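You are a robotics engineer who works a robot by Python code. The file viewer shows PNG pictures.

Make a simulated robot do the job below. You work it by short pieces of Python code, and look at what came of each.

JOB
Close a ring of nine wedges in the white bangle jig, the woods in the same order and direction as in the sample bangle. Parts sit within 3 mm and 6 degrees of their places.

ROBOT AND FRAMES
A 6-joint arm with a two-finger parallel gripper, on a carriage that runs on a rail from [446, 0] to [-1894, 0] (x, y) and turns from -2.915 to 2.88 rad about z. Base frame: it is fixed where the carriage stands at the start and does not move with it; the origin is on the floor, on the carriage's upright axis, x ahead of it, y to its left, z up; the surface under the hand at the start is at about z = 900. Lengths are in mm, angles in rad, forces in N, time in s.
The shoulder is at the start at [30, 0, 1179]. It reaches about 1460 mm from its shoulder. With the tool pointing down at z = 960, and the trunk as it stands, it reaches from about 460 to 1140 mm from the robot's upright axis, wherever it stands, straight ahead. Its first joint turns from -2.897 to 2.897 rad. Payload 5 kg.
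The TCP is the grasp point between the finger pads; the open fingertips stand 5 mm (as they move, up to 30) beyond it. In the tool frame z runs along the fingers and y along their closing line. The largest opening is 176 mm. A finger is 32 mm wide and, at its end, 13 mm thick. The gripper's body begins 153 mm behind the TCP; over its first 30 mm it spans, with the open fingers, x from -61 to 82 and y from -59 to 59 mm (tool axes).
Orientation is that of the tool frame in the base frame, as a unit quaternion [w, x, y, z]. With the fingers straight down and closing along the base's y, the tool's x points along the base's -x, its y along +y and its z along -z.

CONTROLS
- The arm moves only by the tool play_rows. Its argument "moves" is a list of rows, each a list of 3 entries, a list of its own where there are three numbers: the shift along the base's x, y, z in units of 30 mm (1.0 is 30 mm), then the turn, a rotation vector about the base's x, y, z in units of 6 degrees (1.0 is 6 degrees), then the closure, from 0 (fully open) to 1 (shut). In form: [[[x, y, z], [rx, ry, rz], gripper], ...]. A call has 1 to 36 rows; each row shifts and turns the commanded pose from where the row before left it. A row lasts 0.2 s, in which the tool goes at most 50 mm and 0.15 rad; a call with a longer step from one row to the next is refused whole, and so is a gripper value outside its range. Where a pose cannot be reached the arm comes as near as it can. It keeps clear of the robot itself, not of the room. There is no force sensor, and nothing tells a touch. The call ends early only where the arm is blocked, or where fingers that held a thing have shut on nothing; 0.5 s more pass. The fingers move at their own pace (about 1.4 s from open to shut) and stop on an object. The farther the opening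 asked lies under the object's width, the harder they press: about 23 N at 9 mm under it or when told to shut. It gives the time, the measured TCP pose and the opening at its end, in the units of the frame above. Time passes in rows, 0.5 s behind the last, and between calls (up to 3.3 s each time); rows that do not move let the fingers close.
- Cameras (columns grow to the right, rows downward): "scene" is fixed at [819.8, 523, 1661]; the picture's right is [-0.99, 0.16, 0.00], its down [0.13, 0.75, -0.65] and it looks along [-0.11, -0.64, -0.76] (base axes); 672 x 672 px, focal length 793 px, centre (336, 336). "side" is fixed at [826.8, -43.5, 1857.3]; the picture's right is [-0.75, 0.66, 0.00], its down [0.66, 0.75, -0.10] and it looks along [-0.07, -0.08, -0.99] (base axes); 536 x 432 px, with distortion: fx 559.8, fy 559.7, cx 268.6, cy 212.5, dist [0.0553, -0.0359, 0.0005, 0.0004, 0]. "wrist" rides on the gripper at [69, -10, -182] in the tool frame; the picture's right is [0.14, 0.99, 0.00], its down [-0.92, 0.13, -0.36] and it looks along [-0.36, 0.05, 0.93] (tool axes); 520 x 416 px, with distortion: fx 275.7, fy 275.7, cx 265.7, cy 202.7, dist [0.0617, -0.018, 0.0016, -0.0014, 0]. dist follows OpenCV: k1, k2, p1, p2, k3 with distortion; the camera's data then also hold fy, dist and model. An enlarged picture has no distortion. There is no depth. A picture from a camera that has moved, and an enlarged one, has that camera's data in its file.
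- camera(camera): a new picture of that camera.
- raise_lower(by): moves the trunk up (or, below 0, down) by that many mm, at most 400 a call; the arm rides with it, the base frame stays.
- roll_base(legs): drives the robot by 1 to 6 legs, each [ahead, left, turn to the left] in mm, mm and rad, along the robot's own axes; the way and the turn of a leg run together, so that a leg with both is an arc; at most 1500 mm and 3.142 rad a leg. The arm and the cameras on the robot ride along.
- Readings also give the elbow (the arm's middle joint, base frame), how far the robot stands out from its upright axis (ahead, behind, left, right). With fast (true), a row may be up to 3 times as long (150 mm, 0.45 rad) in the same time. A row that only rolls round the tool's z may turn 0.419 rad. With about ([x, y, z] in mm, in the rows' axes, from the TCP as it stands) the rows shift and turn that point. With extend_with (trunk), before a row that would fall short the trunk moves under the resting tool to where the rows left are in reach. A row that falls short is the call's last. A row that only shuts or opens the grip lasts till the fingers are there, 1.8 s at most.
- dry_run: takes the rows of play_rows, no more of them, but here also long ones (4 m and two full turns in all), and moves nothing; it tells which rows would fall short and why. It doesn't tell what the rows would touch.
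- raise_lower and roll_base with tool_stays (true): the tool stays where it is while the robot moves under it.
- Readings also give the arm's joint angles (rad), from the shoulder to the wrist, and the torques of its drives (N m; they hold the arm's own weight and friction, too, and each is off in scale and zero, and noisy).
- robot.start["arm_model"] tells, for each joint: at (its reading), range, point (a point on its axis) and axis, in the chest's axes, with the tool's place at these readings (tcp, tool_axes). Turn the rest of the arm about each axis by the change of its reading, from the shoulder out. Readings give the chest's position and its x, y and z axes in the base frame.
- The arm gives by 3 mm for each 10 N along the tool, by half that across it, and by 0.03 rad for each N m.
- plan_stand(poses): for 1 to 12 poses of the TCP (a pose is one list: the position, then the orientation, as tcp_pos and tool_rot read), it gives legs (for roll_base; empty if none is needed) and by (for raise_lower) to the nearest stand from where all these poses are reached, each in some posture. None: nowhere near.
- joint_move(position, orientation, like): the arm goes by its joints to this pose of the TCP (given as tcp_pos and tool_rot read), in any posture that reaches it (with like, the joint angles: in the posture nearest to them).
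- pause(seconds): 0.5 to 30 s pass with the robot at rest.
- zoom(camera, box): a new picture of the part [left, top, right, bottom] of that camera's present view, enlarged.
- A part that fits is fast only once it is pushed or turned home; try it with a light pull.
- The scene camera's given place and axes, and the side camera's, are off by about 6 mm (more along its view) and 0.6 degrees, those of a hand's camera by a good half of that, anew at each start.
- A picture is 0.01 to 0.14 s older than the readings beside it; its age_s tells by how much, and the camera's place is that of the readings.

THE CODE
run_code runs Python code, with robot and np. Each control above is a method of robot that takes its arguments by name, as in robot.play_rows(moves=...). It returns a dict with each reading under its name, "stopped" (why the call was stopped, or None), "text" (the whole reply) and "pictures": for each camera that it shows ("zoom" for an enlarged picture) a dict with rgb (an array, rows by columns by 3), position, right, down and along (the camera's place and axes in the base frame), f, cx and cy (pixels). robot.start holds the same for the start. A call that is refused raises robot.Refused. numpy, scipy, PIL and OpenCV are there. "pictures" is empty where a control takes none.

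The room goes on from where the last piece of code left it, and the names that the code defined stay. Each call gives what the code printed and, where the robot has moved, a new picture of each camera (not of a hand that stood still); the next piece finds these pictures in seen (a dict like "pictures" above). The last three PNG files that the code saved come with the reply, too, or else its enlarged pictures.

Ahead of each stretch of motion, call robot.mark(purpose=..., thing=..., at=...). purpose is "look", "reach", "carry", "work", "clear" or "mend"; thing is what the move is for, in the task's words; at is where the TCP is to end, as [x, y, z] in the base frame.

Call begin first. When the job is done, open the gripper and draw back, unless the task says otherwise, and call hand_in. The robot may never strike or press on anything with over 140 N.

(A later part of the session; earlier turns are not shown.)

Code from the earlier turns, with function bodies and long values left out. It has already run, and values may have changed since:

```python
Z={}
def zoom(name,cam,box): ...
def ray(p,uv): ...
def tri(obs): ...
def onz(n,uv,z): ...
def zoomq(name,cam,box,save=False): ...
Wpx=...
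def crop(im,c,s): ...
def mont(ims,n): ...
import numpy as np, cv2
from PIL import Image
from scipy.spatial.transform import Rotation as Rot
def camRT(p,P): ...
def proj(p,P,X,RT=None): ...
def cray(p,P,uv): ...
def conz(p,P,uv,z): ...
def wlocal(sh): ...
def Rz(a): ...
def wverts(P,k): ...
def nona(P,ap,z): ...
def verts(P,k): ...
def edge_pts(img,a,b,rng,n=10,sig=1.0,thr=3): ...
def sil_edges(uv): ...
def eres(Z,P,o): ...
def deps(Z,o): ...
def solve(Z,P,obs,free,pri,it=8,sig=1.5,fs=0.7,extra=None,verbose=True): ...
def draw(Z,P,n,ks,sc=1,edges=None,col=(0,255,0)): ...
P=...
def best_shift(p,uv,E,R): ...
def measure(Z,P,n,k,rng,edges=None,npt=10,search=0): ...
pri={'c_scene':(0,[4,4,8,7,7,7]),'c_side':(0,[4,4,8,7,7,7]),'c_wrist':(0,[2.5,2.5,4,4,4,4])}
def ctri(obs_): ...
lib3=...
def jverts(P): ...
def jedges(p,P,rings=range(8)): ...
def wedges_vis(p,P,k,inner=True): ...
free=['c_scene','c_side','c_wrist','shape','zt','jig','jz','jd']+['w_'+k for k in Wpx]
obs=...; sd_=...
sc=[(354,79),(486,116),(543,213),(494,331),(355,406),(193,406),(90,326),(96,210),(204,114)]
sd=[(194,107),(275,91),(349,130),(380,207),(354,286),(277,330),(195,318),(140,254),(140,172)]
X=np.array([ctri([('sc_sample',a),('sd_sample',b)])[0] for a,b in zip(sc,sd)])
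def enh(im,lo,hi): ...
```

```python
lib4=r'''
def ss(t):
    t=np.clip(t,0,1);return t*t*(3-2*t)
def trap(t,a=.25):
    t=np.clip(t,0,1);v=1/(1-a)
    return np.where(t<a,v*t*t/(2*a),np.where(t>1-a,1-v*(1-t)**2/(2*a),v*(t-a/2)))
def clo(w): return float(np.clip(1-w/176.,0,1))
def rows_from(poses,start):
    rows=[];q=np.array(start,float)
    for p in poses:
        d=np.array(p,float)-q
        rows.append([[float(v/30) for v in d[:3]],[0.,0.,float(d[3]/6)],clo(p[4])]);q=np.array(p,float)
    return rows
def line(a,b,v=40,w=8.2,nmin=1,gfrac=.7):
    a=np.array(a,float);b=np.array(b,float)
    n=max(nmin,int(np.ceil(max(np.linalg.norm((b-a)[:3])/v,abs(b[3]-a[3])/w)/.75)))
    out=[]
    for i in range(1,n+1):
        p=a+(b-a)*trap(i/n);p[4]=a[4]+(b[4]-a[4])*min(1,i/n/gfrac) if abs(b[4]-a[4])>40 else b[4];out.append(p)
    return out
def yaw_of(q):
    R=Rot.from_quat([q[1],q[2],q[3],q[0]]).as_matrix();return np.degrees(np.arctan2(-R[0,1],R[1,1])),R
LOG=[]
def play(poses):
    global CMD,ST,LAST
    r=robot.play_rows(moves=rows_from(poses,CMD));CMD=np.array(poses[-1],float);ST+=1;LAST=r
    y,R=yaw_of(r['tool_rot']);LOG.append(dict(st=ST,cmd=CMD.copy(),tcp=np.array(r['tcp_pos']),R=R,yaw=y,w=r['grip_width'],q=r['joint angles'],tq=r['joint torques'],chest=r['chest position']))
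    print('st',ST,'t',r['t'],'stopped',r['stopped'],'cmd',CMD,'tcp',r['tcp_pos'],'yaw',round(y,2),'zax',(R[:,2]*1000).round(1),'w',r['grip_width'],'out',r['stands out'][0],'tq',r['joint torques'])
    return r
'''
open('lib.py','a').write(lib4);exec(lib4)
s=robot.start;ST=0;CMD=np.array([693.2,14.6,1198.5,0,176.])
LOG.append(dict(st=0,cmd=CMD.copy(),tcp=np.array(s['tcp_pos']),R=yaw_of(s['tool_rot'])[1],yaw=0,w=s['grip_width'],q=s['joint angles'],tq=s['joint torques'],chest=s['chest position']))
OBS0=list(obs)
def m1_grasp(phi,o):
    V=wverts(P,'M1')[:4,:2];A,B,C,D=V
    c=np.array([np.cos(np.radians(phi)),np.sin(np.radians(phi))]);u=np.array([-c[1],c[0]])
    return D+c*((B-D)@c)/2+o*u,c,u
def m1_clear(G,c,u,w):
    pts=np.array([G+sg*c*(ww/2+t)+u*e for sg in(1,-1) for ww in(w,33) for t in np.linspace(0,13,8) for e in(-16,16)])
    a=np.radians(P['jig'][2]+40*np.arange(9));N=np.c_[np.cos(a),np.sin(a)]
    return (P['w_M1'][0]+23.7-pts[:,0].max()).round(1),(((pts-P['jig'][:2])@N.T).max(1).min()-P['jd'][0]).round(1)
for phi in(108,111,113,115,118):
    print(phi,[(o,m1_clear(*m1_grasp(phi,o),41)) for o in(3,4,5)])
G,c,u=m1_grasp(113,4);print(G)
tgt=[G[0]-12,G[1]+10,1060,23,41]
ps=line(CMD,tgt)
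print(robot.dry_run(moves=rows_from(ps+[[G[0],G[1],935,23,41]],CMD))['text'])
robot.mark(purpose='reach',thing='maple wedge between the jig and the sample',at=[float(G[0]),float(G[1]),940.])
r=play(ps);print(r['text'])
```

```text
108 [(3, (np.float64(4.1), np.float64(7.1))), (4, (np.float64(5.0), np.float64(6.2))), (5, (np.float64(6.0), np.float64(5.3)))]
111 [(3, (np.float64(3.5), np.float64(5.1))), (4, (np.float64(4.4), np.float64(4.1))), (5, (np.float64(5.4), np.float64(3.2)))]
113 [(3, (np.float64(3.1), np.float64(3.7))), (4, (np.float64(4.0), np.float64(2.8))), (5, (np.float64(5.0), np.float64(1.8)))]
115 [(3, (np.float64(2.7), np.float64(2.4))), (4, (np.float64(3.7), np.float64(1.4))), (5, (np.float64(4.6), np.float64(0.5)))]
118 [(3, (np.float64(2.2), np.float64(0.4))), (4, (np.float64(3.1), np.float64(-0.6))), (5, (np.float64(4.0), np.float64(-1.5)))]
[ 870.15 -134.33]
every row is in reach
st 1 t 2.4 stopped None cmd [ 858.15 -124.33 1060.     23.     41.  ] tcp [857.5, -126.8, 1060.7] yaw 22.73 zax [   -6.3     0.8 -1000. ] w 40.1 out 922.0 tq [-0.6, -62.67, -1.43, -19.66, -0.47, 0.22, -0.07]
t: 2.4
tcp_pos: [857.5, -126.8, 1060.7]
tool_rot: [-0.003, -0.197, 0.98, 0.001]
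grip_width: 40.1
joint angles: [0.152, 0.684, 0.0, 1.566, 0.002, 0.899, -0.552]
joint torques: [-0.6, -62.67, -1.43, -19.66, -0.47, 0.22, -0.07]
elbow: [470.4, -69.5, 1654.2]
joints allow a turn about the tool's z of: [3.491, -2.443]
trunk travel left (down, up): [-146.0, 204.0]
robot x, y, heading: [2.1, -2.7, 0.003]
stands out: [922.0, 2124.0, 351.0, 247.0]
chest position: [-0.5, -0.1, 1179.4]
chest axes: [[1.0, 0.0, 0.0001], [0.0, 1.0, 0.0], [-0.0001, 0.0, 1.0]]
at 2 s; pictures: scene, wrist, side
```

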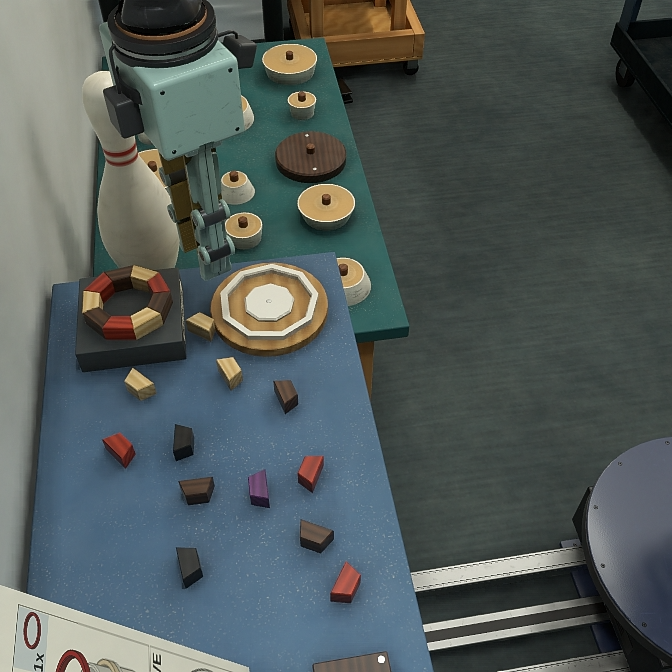

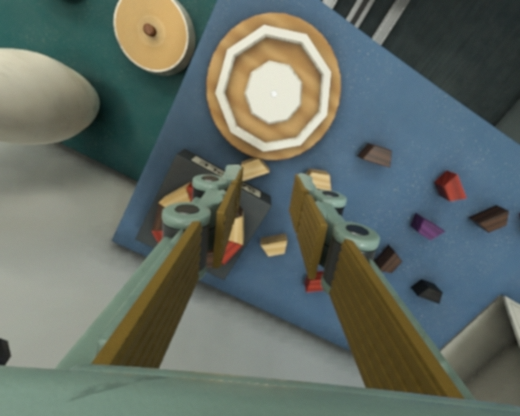

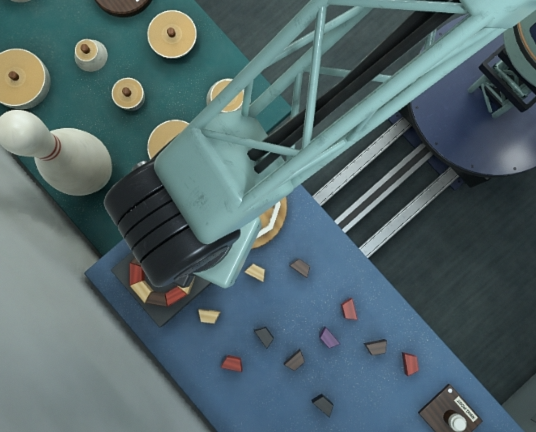

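```python
lib5=r'''
SIZE={'scene':(672,672),'side':(536,432),'wrist':(520,416)}
def rawuv(p,P,X):
    R,t=camRT(p,P);c=(np.atleast_2d(X)-t)@R;x=c[:,:2]/c[:,2:];r2=(x**2).sum(1)[:,None]
    d=p.get('dist',np.zeros(5));x=x*(1+d[0]*r2+d[1]*np.minimum(r2,2)**2)
    return x*p['f']+[p['cx'],p['cy']]
def rawcam(cam):
    p=dict(robot.camera(camera=cam)['pictures'][cam]);p['cam']=cam;p['st']=ST;return p
def zoom_at(name,raw,X,margin=8):
    cam=raw['cam'];W,H=SIZE[cam];uv=rawuv(raw,P,X);lo=uv.min(0);hi=uv.max(0);c=(lo+hi)/2
    if not(0<c[0]<W and 0<c[1]<H): return None
    s=min(1,max((hi[0]-lo[0]+2*margin)/W,(hi[1]-lo[1]+2*margin)/H,1/6))
    l=np.clip(c[0]-s*W/2,0,W-s*W);t=np.clip(c[1]-s*H/2,0,H-s*H)
    p=zoomq(name,cam,[l,t,l+s*W,t+s*H]);p['st']=ST;return p
def save(im,n,sc=1): Image.fromarray(cv2.resize(im,None,fx=sc,fy=sc,interpolation=cv2.INTER_CUBIC) if sc!=1 else im).save(n+'.png')
'''
open('lib.py','a').write(lib5);exec(lib5)
raw=rawcam('wrist');RS=rawcam('scene');RD=rawcam('side');RAW={0:dict(robot.start['pictures']['wrist'],cam='wrist',st=0),1:raw}
for i in(0,1):
    L=LOG[i];p=RAW[i]
    print(L['R'].T@(p['position']-L['tcp']),(L['R'].T@np.array([p['right'],p['down'],p['along']]).T).T.round(4).tolist())
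P['s_0']=np.zeros(6);P['s_1']=np.zeros(6)
ks=['B1','R2','P1','B3','K2','M3']
for k in ks+['jig']: zoom_at('w1_'+k,raw,verts(P,k))
for i in(0,1): pri['s_%d'%i]=(0,[.7,.7,.7,2,2,2])
free=['c_scene','c_side','c_wrist','shape','zt','jig','jz','jd','s_0','s_1']+['w_'+k for k in Wpx]
for rng,se,fs in[(4,25,20),(2.5,0,1),(2,0,.6)]:
    o1=[measure(Z,P,'w1_'+k,k,rng,search=se) for k in ks]+[measure(Z,P,'w1_jig','jig',rng,edges=jedges(Z['w1_jig'],P),search=se)]
    sd_=solve(Z,P,OBS0+o1,free,pri,fs=fs,sig=.7)
for k in free: print(k,P[k],sd_[k])
zoomq('w1_f','wrist',[205,140,335,244]);Z['w1_f']['st']=1
zoomq('s1_f','scene',[145,175,257,287])
save(draw(Z,P,'w1_jig',['jig'],2,edges=jedges(Z['w1_jig'],P)),'a');save(Z['w1_f']['rgb'],'b',2);save(Z['s1_f']['rgb'],'c',1.5)
```

```text
[  67.5  -12.3 -181.2] [[0.1383, 0.9904, 0.0002], [-0.9228, 0.1289, -0.363], [-0.3596, 0.05, 0.9317]]
[  68.56   -9.29 -182.56] [[0.1389, 0.9903, -0.002], [-0.9223, 0.1285, -0.3645], [-0.3607, 0.0526, 0.9312]]
n 4319 med|r| 0.2 frac>2 0.02
n 4319 med|r| 0.12 frac>2 0.003
n 4370 med|r| 0.11 frac>2 0.0
c_scene [  1.03  -3.42  11.43 -12.58  -0.58  -2.23] [1.74 2.09 2.78 0.22 1.74 2.06]
c_side [ 0.44  1.82  9.19 -1.16 -4.21  0.51] [1.68 1.87 3.21 0.78 0.76 2.67]
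c_wrist [-0.45  0.38 -2.3  -0.38  2.87  3.99] [1.73 1.95 2.77 0.82 1.16 2.51]
shape [28.72 18.82 20.72  0.87 19.99] [0.1  0.06 0.07 0.01 0.05]
zt [907.09] [3.26]
jig [ 791.11 -153.17    0.06] [1.77 1.91 0.16]
jz [920.09   7.83   4.91] [3.24 0.05 0.05]
jd [58.37 49.8  29.91  1.73  1.99  2.2   2.02] [0.2  0.17 0.1  0.02 0.05 0.02 0.06]
s_0 [ 0.11 -0.17 -0.08 -0.33 -0.05  0.22] [0.4  0.42 0.25 0.83 0.83 1.08]
s_1 [-0.16  0.09  0.47  1.11  0.26  0.18] [0.62 0.56 0.54 0.84 0.85 1.07]
w_M1 [ 874.79 -132.22   49.72] [1.69 1.84 0.19]
w_M2 [846.89 -56.48  21.2 ] [1.61 1.69 0.18]
w_M3 [ 952.85  -53.68 -138.5 ] [1.59 1.69 0.18]
w_B1 [786.35 -13.4   13.74] [1.61 1.64 0.17]
w_B2 [893.71  93.37 -90.71] [1.47 1.47 0.19]
w_B3 [ 781.23  163.86 -119.85] [1.52 1.46 0.18]
w_R1 [972.29  28.28  37.09] [1.52 1.56 0.18]
w_R2 [774.77  89.6  151.86] [1.55 1.51 0.17]
w_R3 [756.97 217.61 -34.64] [1.54 1.47 0.18]
w_K1 [904.5   30.75  -5.35] [1.51 1.54 0.18]
w_K2 [904.33 173.03   8.88] [1.45 1.42 0.17]
w_P1 [830.34 101.82 179.72] [1.49 1.48 0.17]
at 2 s; pictures: a.png, b.png, c.png
```

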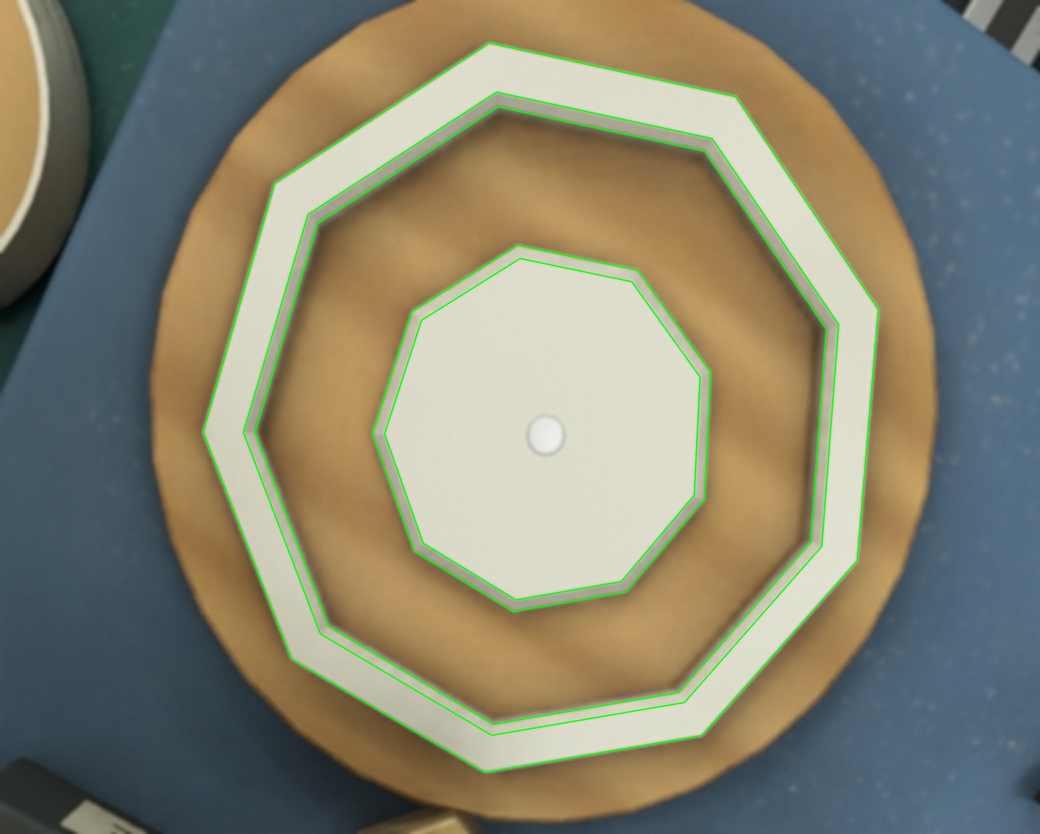

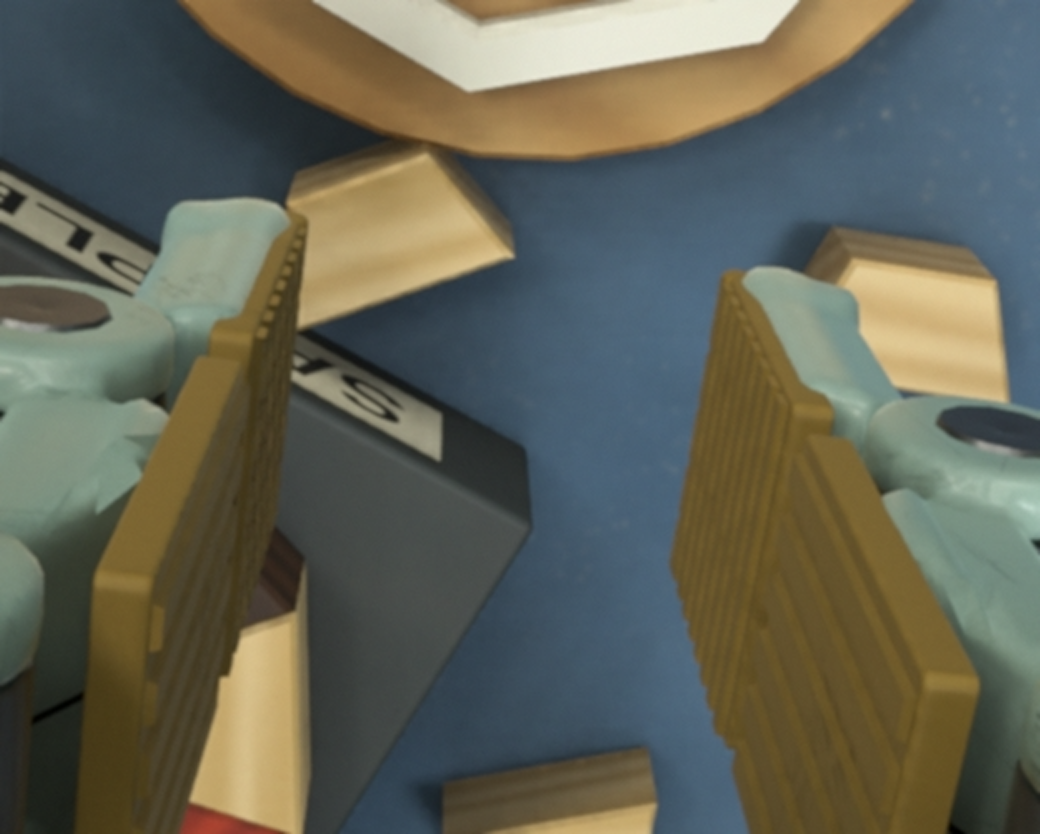

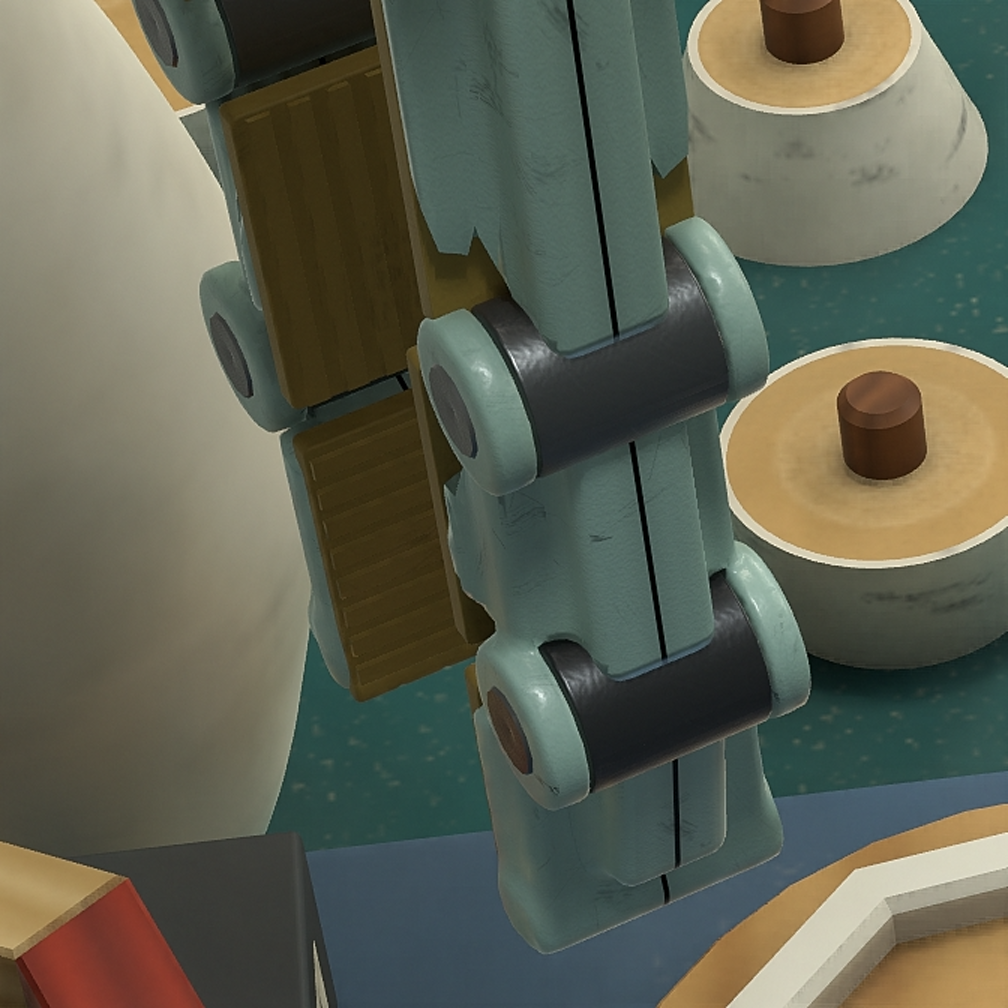

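```python
lib6=r'''
R0=np.diag([-1.,1,-1])
XR=np.array([[0.1386,0.9903,-0.001],[-0.9226,0.1287,-0.3637],[-0.360,0.051,0.9315]]).T
U_,_,V_=np.linalg.svd(XR);XR=U_@V_;XT=np.array([69,-10,-182.])
def rv(v): return cv2.Rodrigues(np.asarray(v,float)*1e-3)[0]
def lg(R): return Rot.from_matrix(R).as_rotvec()*1e3
def tool(P,i):
    t=P['t_%d'%i];return rv(t[3:])@Rz(np.radians(LOG[i]['cmd'][3]))@R0,t[:3].copy()
def camRT(p,P):
    e=P['c_'+p['cam']]
    if p['cam']=='wrist':
        Rt,tt=tool(P,p['st']);return Rt@XR@rv(e[3:]),tt+Rt@(XT+e[:3])
    if 'R' not in p:
        U,_,Vt=np.linalg.svd(np.array([p['right'],p['down'],p['along']],float).T);p['R']=U@Vt
    R=p['R'];return R@rv(e[3:]),np.array(p['position'],float)+R@e[:3]
def deps(Z,o):
    n,k=o[:2];p=Z[n];s={'c_'+p['cam']}
    if p['cam']=='wrist': s.add('t_%d'%p['st'])
    s|={'jig','jz','jd'} if k=='jig' else {'w_'+k,'shape','zt','jz'}
    return s
AM=robot.start['arm_model']
def fk(q):
    R=np.array(AM['tool_axes']).T;t=np.array(AM['tcp'],float)
    for j in range(6,-1,-1):
        a=np.array(AM['axis'][j],float)
        if not a.any(): continue
        Q=rv(a/np.linalg.norm(a)*(q[j]-AM['at'][j])*1e3);pt=np.array(AM['point'][j]);t=pt+Q@(t-pt);R=Q@R
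    return R,t
def st_res(i):
    L=LOG[i];Rf,tf=fk(L['q']);tf=tf+L['chest'];p=RAW.get(i)
    if p is not None:
        U,_,Vt=np.linalg.svd(np.array([p['right'],p['down'],p['along']],float).T);Rc=U@Vt
    def f(P):
        R,t=tool(P,i);o=P['off']
        r=[(t-L['tcp'])/1.0,lg(R@L['R'].T)/2.5,(t-L['cmd'][:3]-o[:3])/1.0,(t-tf-o[3:6])/1.2]
        if p is not None: r+=[(t+R@XT-p['position'])/1.3,lg(R@XR@Rc.T)/2.5]
        return np.concatenate(r)
    return f,{'t_%d'%i,'off'}
def init_st(i):
    L=LOG[i];P['t_%d'%i]=np.r_[(L['tcp']+L['cmd'][:3]+P['off'][:3])/2,lg(L['R']@(Rz(np.radians(L['cmd'][3]))@R0).T)]
def fing_res(n,i,key,pts,sig=1.5):
    def f(P):
        R,t=tool(P,i);w,z=P[key]
        X=np.array([[sx*P['pad'][0],sy*w/2,z] for sx,sy,u,v in pts])@R.T+t
        return ((proj(Z[n],P,X)-np.array([p[2:] for p in pts]))/sig).ravel()
    return f,{'t_%d'%i,key,'pad','c_'+Z[n]['cam']}
def draw_f(im,p,i,w,z,sc=1,hw=16,th=13,h=30):
    R,t=tool(P,i)
    for sy in(1,-1):
        B=np.array([[sx*hw,sy*(w/2+a),z-b] for b in(0,h) for sx,a in((1,0),(-1,0),(-1,th),(1,th))]);uv=proj(p,P,B@R.T+t)
        for a,b in[(0,1),(1,2),(2,3),(3,0),(0,4),(1,5),(2,6),(3,7)]:
            cv2.line(im,tuple(int(v) for v in (uv[a]*sc-.5)*16),tuple(int(v) for v in (uv[b]*sc-.5)*16),(255,0,255),1,cv2.LINE_AA,4)
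    return im
'''
open('lib.py','a').write(lib6);exec(lib6)
for i in(0,1): print(fk(LOG[i]['q'])[1]+LOG[i]['chest'],LOG[i]['tcp'],LOG[i]['cmd'],fk(LOG[i]['q'])[0][:,2]*1e3)
P['off']=np.zeros(6);P['c_wrist'][:3]=0
for i in(0,1): init_st(i)
P['f40']=np.array([40.1,25]);P['pad']=np.array([15.5]);P['f176']=np.array([175.8,5.])
pri.update({'off':(0,[2]*6),'f40':([40.1,25],[1,20]),'pad':(15.5,[1.]),'f176':([175.8,5],[1,.7]),'c_wrist':(0,[2.5,2.5,4,4,4,4])})
FX=[fing_res('w1_f',1,'f40',[(1,1,361,136),(-1,1,335.5,280),(1,-1,154,107.5),(-1,-1,138.5,258)]),fing_res('s1_f',1,'f40',[(-1,-1,358/1.5,704/1.5)],2)]
free=['c_scene','c_side','c_wrist','shape','zt','jig','jz','jd','t_0','t_1','off','f40','pad']+['w_'+k for k in Wpx]
OBS=OBS0+o1
for fs in(50,3,.6): sd_=solve(Z,P,OBS,free,pri,fs=fs,sig=.7,extra=FX+[st_res(0),st_res(1)])
for k in free[:15]: print(k,P[k],sd_[k])
for f,d in FX+[st_res(0),st_res(1)]: print(f(P))
save(draw_f(draw(Z,P,'w1_f',['M1','M2'],2),Z['w1_f'],1,*P['f40'],sc=2),'b');save(draw_f(draw(Z,P,'s1_f',[],1.5),Z['s1_f'],1,*P['f40'],sc=1.5),'c')
save(draw_f(draw(Z,P,'sc_grip',[],1.5),Z['sc_grip'],0,175.8,5,sc=1.5),'a')
```

```text
[ 693.95   13.82 1199.78] [ 693.1   15.3 1198.1] [ 693.2   14.6 1198.5    0.   176. ] [    2.59     0.05 -1000.  ]
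[ 857.05 -126.37 1061.05] [ 857.5 -126.8 1060.7] [ 858.15 -124.33 1060.     23.     41.  ] [  -7.09    2.67 -999.97]
Traceback (most recent call last):
  File "code14", line 65, in <module>
    for fs in(50,3,.6): sd_=solve(Z,P,OBS,free,pri,fs=fs,sig=.7,extra=FX+[st_res(0),st_res(1)])
                            ~~~~~^^^^^^^^^^^^^^^^^^^^^^^^^^^^^^^^^^^^^^^^^^^^^^^^^^^^^^^^^^^^^^
KeyError: 'st'
at 2 s; pictures: none, as the robot has not moved
```

```python
for n in Z:
    if Z[n]['cam']=='wrist' and 'st' not in Z[n]: Z[n]['st']=0;print(n)
for fs in(50,3,.6): sd_=solve(Z,P,OBS,free,pri,fs=fs,sig=.7,extra=FX+[st_res(0),st_res(1)])
for k in free[:15]: print(k,P[k],sd_[k])
for f,d in FX+[st_res(0),st_res(1)]: print(f(P))
save(draw_f(draw(Z,P,'w1_f',['M1','M2'],2),Z['w1_f'],1,*P['f40'],sc=2),'b');save(draw_f(draw(Z,P,'s1_f',[],1.5),Z['s1_f'],1,*P['f40'],sc=1.5),'c')
save(draw_f(draw(Z,P,'sc_grip',[],1.5),Z['sc_grip'],0,175.8,5,sc=1.5),'a')
```

```text
wr_J
n 4370 med|r| 0.12 frac>2 0.0
n 4370 med|r| 0.12 frac>2 0.0
n 4370 med|r| 0.11 frac>2 0.0
c_scene [  1.02  -1.52   6.22 -12.63  -0.01  -1.53] [1.36 2.06 2.86 0.21 1.4  1.65]
c_side [ 0.03  1.49  4.75 -1.11 -4.17  1.41] [0.85 0.93 3.27 0.77 0.73 2.14]
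c_wrist [ 0.65 -1.45 -1.65  0.11  2.29  4.68] [0.37 0.33 2.94 1.19 1.37 2.1 ]
shape [28.98 18.99 20.9   0.87 19.98] [0.08 0.06 0.06 0.01 0.05]
zt [903.06] [3.22]
jig [ 791.09 -154.37    0.  ] [0.6  0.63 0.13]
jz [916.17   7.9    4.95] [3.2  0.04 0.05]
jd [58.9  50.25 30.18  1.75  2.02  2.22  2.04] [0.17 0.14 0.09 0.02 0.05 0.02 0.06]
t_0 [ 693.46   14.15 1198.33   -0.66    0.25   -0.32] [0.59 0.58 0.56 1.19 1.19 1.2 ]
t_1 [ 857.7  -125.99 1060.54    2.43    7.02   -4.42] [0.6  0.59 0.56 1.18 1.19 1.2 ]
off [-0.08 -0.94  0.17  0.07  0.3  -0.83] [0.81 0.81 0.81 0.9  0.9  0.9 ]
f40 [40.81 26.78] [0.33 3.07]
pad [15.7] [0.15]
w_M1 [ 875.55 -133.31   49.67] [0.65 0.63 0.17]
w_M2 [847.46 -56.86  21.15] [0.59 0.57 0.16]
[ 0.14 -0.39 -0.47  1.07  0.19  0.45 -0.37 -0.58]
[0.85 0.15]
[ 0.36 -1.15  0.23 -0.27  0.1  -0.13  0.34  0.49 -0.33 -0.46  0.02 -0.52 -0.84  0.99  0.81  0.19 -0.1  -0.03]
[ 0.2   0.81 -0.16  0.67  0.29  0.1  -0.37 -0.72  0.37  0.48  0.07  0.27  0.16 -0.26 -0.57  0.07  0.35 -0.05]
at 2 s; pictures: b.png, c.png, a.png
```

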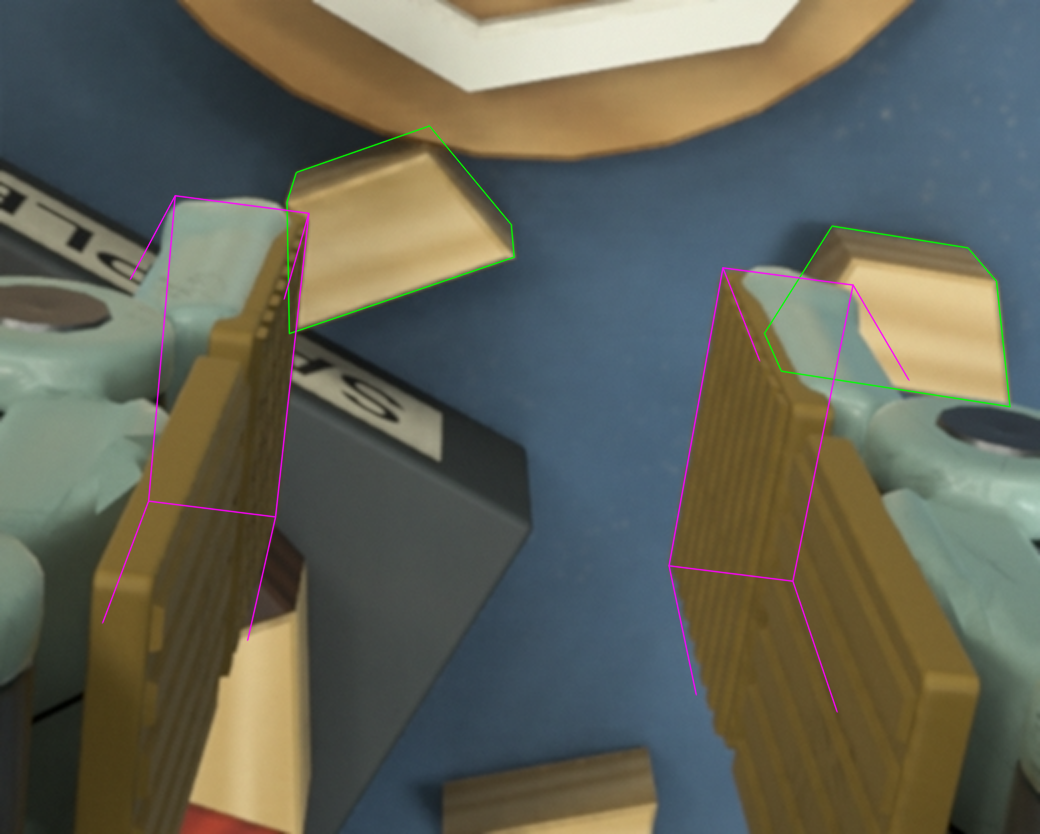

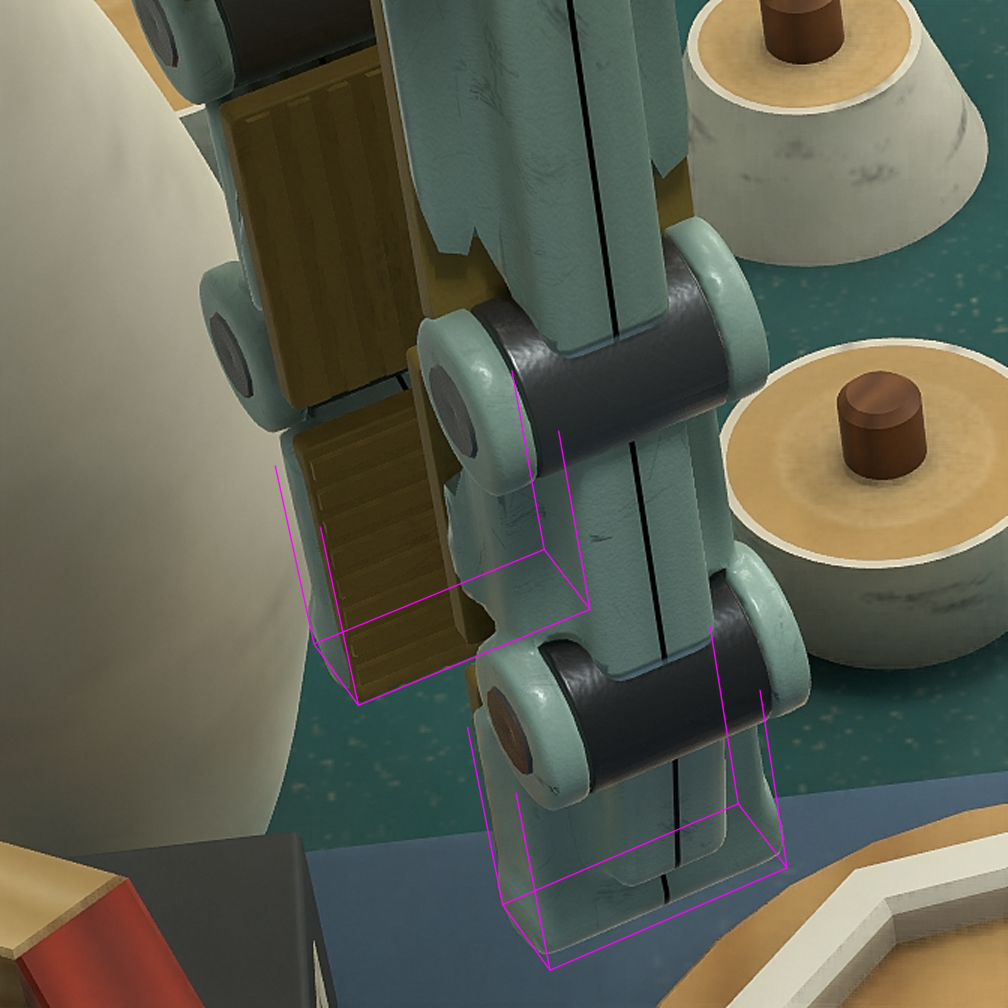

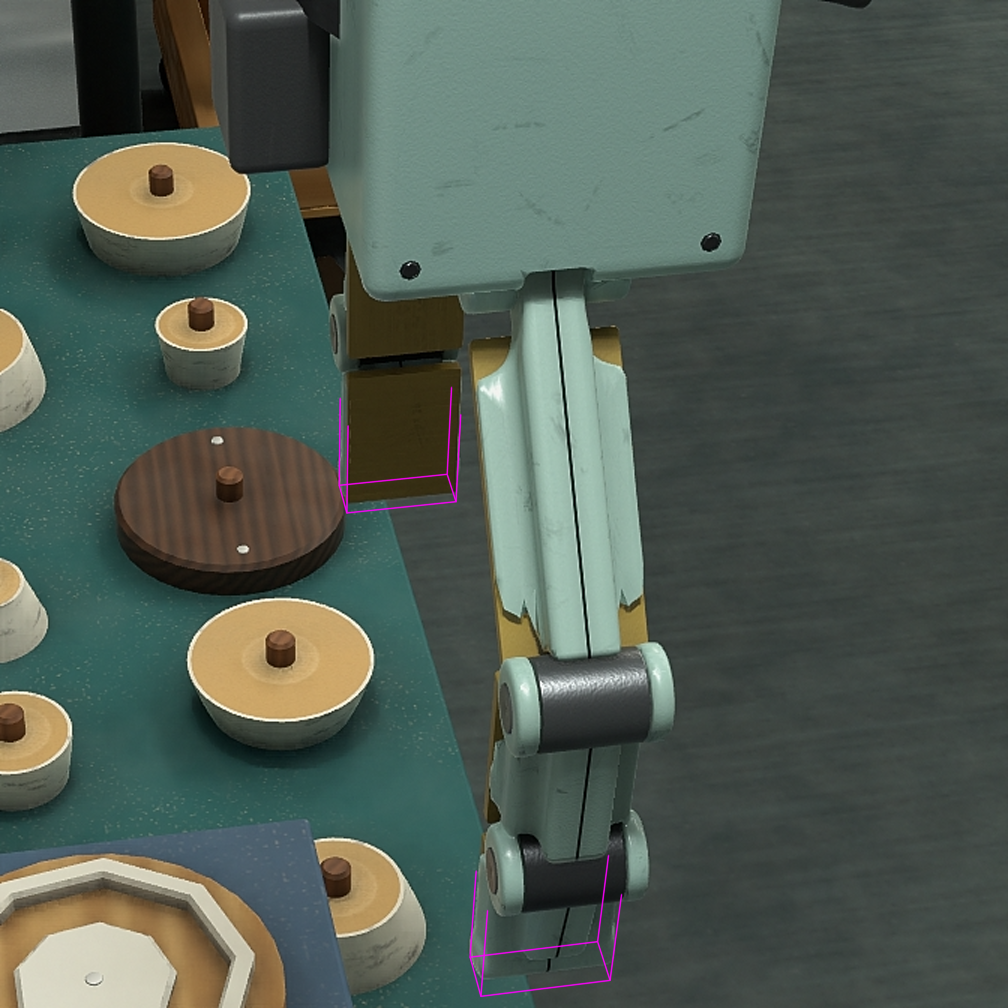

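```python
FX+=[fing_res('sc_grip',0,'f176',[(-1,-1,348/1.5,501.5/1.5),(1,-1,456/1.5,492/1.5)],1.5),fing_res('wr_J',0,'f176',[(1,-1,143,112),(-1,-1,149,338)],2.5)]
free.append('f176');pri['zt']=(900.9,[2.5]);pri['f176']=([175.8,5],[2,1.])
sd_=solve(Z,P,OBS,free,pri,fs=.6,sig=.7,extra=FX+[st_res(0),st_res(1)])
for k in free[:14]+['f176']: print(k,P[k],sd_[k])
for f,d in FX: print(f(P))
G,c,u=m1_grasp(113,3.7);print(G,m1_clear(G,c,u,41))
ztop=P['zt'][0]+P['shape'][2]
err=P['t_1'][:3]-CMD[:3];print('err',err)
tgt=np.array([G[0]-err[0],G[1]-err[1],ztop+5+P['f40'][1]-err[2],23.2,41])
a=CMD.copy();ps=[]
for i in range(1,7):
    p=a+(tgt-a)*ss(i/4);p[2]=a[2]+(tgt[2]-a[2])*ss(i/6);ps.append(p)
print(np.array(ps))
r=play(ps)
lib7=r'''
def station(ks,jig=True,rings=range(8),se=20,full=False):
    global OBS
    i=ST;raw=rawcam('wrist');RAW[i]=raw;init_st(i)
    ks=[k for k in ks if zoom_at('w%d_%s'%(i,k),raw,verts(P,k)) is not None]
    if jig: jig=zoom_at('w%d_jig'%i,raw,verts(P,'jig')) is not None
    for rng,s_,fs in[(4,se,20),(3,0,1.5),(2,0,.6)]:
        o=[measure(Z,P,'w%d_%s'%(i,k),k,rng,search=s_) for k in ks]
        if jig: o.append(measure(Z,P,'w%d_jig'%i,'jig',rng,edges=jedges(Z['w%d_jig'%i],P,rings),search=s_))
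        o=[x for x in o if x]
        sd=solve(Z,P,o,['t_%d'%i],pri,fs=fs,sig=.7,extra=[st_res(i)],verbose=False)
        if fs>10: solve(Z,P,o,['t_%d'%i],pri,fs=2,sig=.7,extra=[st_res(i)],verbose=False)
    print(' '.join('%s:%d/%.2f'%(x[1],len(x[2]),np.median(abs(eres(Z,P,x)))) for x in o))
    o=[x for x in o if np.median(abs(eres(Z,P,x)))<.8]
    SO[i]=o
    print('pose',P['t_%d'%i],'minus cmd',P['t_%d'%i][:3]-CMD[:3],'sd',sd['t_%d'%i])
def refit(show=False):
    sts=sorted(SO);fr=['c_scene','c_side','c_wrist','shape','zt','jig','jz','jd','off','pad']+[k for k in P if k[0]=='f']+['w_'+k for k in Wpx]+['t_%d'%i for i in sts]+XFREE
    sd=solve(Z,P,sum((SO[i] for i in sts),[])+XOBS,fr,pri,fs=.6,sig=.7,extra=FX+[st_res(i) for i in sts])
    for k in (fr if show else ['c_wrist','shape','zt','jig','jz']): print(k,P[k],sd[k])
    for i in sts[-8:]: print(i,'cmd',LOG[i]['cmd'],'true-cmd',P['t_%d'%i][:3]-LOG[i]['cmd'][:3],P['t_%d'%i][3:])
def tipview(w,z,ks=(),sc=(2,1.5)):
    i=ST;R,t=tool(P,i);c=t+R@[0,0,z]
    p=zoomq('w%d_f'%i,'wrist',[205,125,335,229]);p['st']=i
    uv=rawuv(RS,P,c)[0];q=zoomq('s%d_f'%i,'scene',[uv[0]-56,uv[1]-56,uv[0]+56,uv[1]+56])
    save(draw_f(draw(Z,P,'w%d_f'%i,ks,sc[0]),p,i,w,z,sc=sc[0],h=10),'b');save(draw_f(draw(Z,P,'s%d_f'%i,ks,sc[1]),q,i,w,z,sc=sc[1],h=10),'c')
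'''
open('lib.py','a').write(lib7);exec(lib7)
SO={0:OBS0,1:o1};XOBS=[];XFREE=[]
station(['B1','R2','P1','B3','M2','M1'])
refit()
tipview(*P['f40'],ks=['M1'])
```

```text
n 4370 med|r| 0.11 frac>2 0.0
c_scene [  1.09   0.42   8.33 -12.63  -0.09  -1.63] [1.29 0.86 2.25 0.21 1.27 1.49]
c_side [ 0.02  1.77  7.55 -1.13 -4.2   1.29] [0.85 0.9  2.21 0.77 0.72 1.93]
c_wrist [ 0.64 -1.48  1.39  0.15  2.41  4.56] [0.34 0.32 1.11 1.18 1.31 1.83]
shape [28.99 18.99 20.91  0.87 19.98] [0.08 0.05 0.06 0.01 0.05]
zt [900.01] [1.21]
jig [ 791.11 -154.41    0.01] [0.57 0.61 0.12]
jz [913.12   7.9    4.95] [1.2  0.04 0.05]
jd [58.91 50.26 30.19  1.75  2.02  2.22  2.04] [0.16 0.13 0.08 0.02 0.05 0.02 0.06]
t_0 [ 693.42   14.13 1198.43   -0.72    0.2    -0.34] [0.58 0.58 0.55 1.18 1.18 1.18]
t_1 [ 857.74 -126.03 1060.6     2.39    6.94   -4.45] [0.59 0.58 0.54 1.18 1.19 1.19]
off [-0.09 -0.96  0.24  0.07  0.28 -0.76] [0.81 0.81 0.81 0.9  0.9  0.89]
f40 [40.81 29.86] [0.32 1.07]
pad [15.77] [0.13]
w_M1 [ 875.59 -133.34   49.68] [0.62 0.61 0.16]
f176 [176.1    4.51] [0.81 0.9 ]
[ 0.18 -0.62 -0.51  1.25  0.24  0.2  -0.38 -0.41]
[0.73 0.18]
[-0.06  0.43 -0.08 -0.26]
[ 0.02  0.54 -0.02 -0.59]
[ 867.73 -133.32] (np.float64(3.7), np.float64(2.9))
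err [-0.41 -1.7   0.6 ]
[[ 859.71 -125.47 1052.24   23.03   41.  ]
 [ 863.15 -127.97 1032.82   23.1    41.  ]
 [ 866.58 -130.48 1007.59   23.17   41.  ]
 [ 868.14 -131.62  982.35   23.2    41.  ]
 [ 868.14 -131.62  962.94   23.2    41.  ]
 [ 868.14 -131.62  955.17   23.2    41.  ]]
st 2 t 4.1 stopped None cmd [ 868.14 -131.62  955.17   23.2    41.  ] tcp [868.6, -132.9, 955.3] yaw 23.32 zax [   -2.4     1.6 -1000. ] w 40.1 out 932.0 tq [-0.17, -68.27, -1.53, -17.49, -0.47, 0.15, 0.03]
B1:50/0.13 P1:49/0.16 M2:37/0.14 M1:52/0.32 jig:402/0.11
pose [ 867.57 -132.05  955.86   -0.23    4.69    0.47] minus cmd [-0.57 -0.43  0.69] sd [0.04 0.02 0.06 0.24 0.65 0.1 ]
n 4960 med|r| 0.11 frac>2 0.001
c_wrist [ 0.64 -1.44  0.99  0.76  2.19  4.75] [0.3  0.29 1.05 1.   1.14 1.72]
shape [29.05 19.03 20.94  0.88 19.98] [0.06 0.04 0.05 0.01 0.04]
zt [899.55] [1.1]
jig [ 791.32 -154.82    0.01] [0.48 0.49 0.11]
jz [912.72   7.91   4.96] [1.09 0.04 0.05]
0 cmd [ 693.2   14.6 1198.5    0.   176. ] true-cmd [ 0.27 -0.54  0.02] [-0.6  -0.26 -0.15]
1 cmd [ 858.15 -124.33 1060.     23.     41.  ] true-cmd [-0.08 -2.07  0.42] [ 2.75  6.54 -4.24]
2 cmd [ 868.14 -131.62  955.17   23.2    41.  ] true-cmd [-0.23 -0.82  0.3 ] [0.16 4.36 0.66]
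at 4 s; pictures: scene, wrist, side, b.png, c.png
```

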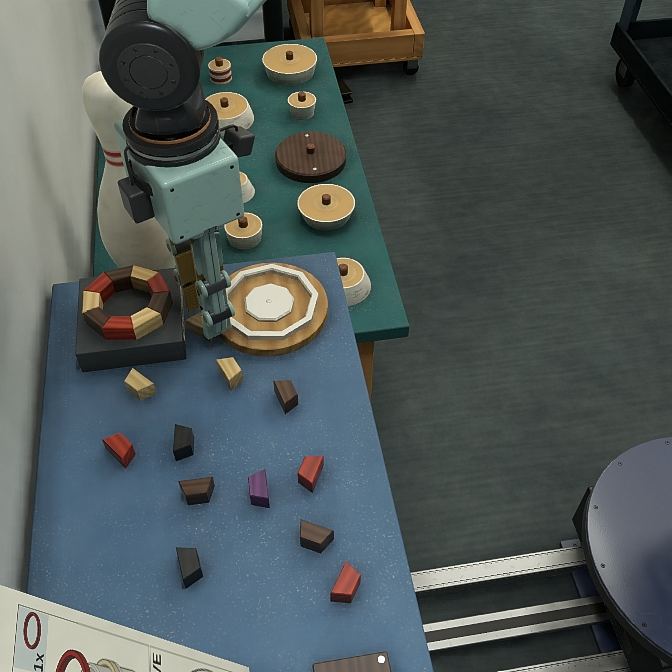

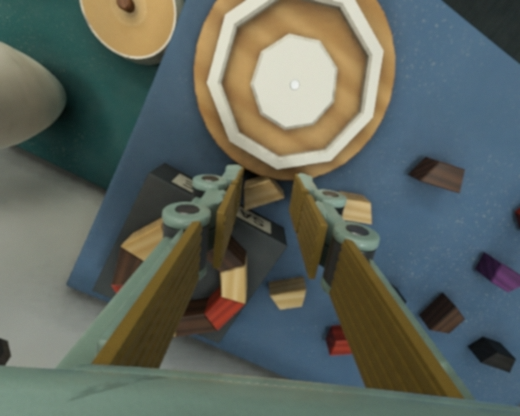

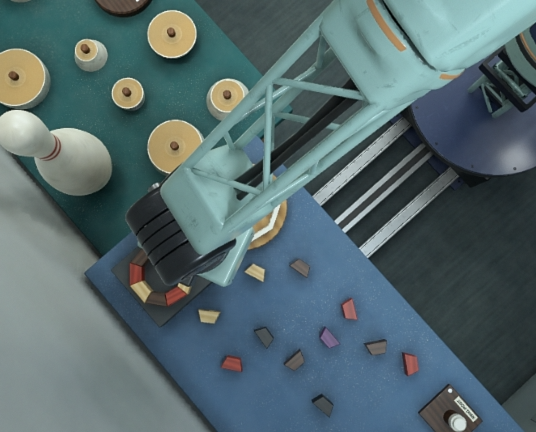

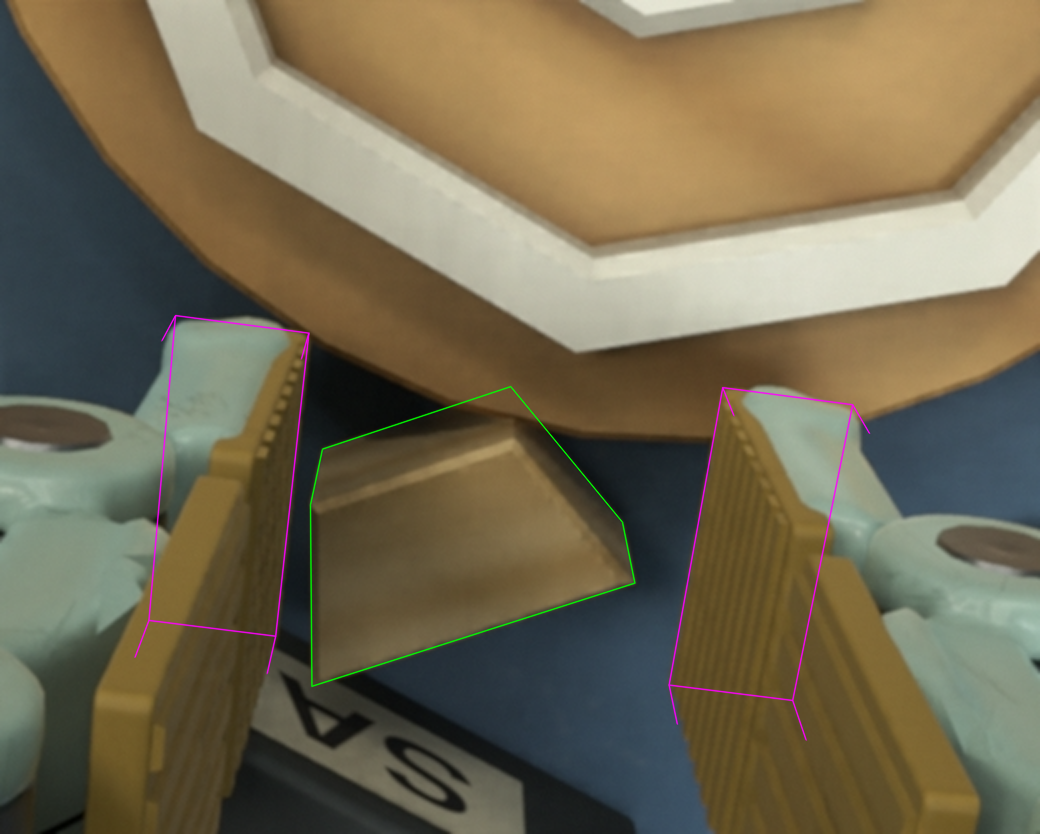

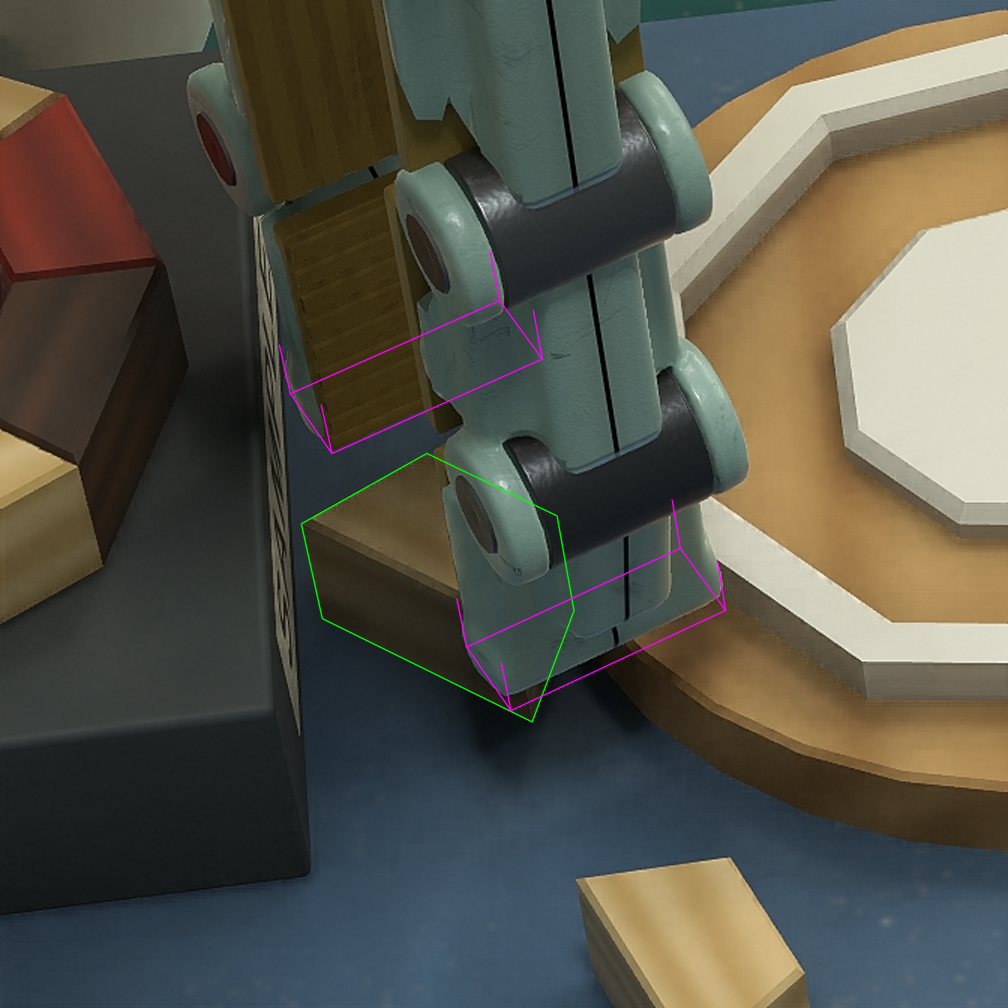

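```python
FX+=[fing_res('s2_f',2,'f40',[(-1,-1,332/1.5,452/1.5)],2)]
G,c,u=m1_grasp(113.2,3.7);err=P['t_2'][:3]-CMD[:3]
tgt=np.array([G[0]-err[0],G[1]-err[1],P['jz'][0]+1.6+P['f40'][1]-err[2],23.2,41]);print(G,tgt,P['f40'])
robot.mark(purpose='reach',thing='maple wedge between the jig and the sample',at=[float(v) for v in tgt[:3]])
a=CMD.copy();ps=[a+(tgt-a)*ss(i/3) for i in(1,2,3)]
g=tgt.copy();g[4]=28;ps+=[g,g]
r=play(ps)
station(['B1','P1','M2'])
tipview(r['grip_width']+.7,P['f40'][1],ks=['M1'])
```

```text
[ 868.08 -133.77] [ 868.31 -132.95  943.89   23.2    41.  ] [40.87 29.88]
st 3 t 5.8 stopped None cmd [ 868.31 -132.95  943.89   23.2    28.  ] tcp [868.7, -134.7, 943.4] yaw 23.32 zax [   -4.3     1.2 -1000. ] w 34.4 out 933.0 tq [0.11, -67.27, -2.53, -17.51, -0.52, 0.13, -0.04]
B1:53/0.23 P1:36/0.14 M2:37/0.09 jig:394/0.10
pose [ 868.11 -133.54  944.      2.04    5.2     0.56] minus cmd [-0.21 -0.59  0.11] sd [0.03 0.03 0.07 0.44 0.74 0.11]
at 6 s; pictures: scene, wrist, side, b.png, c.png
```

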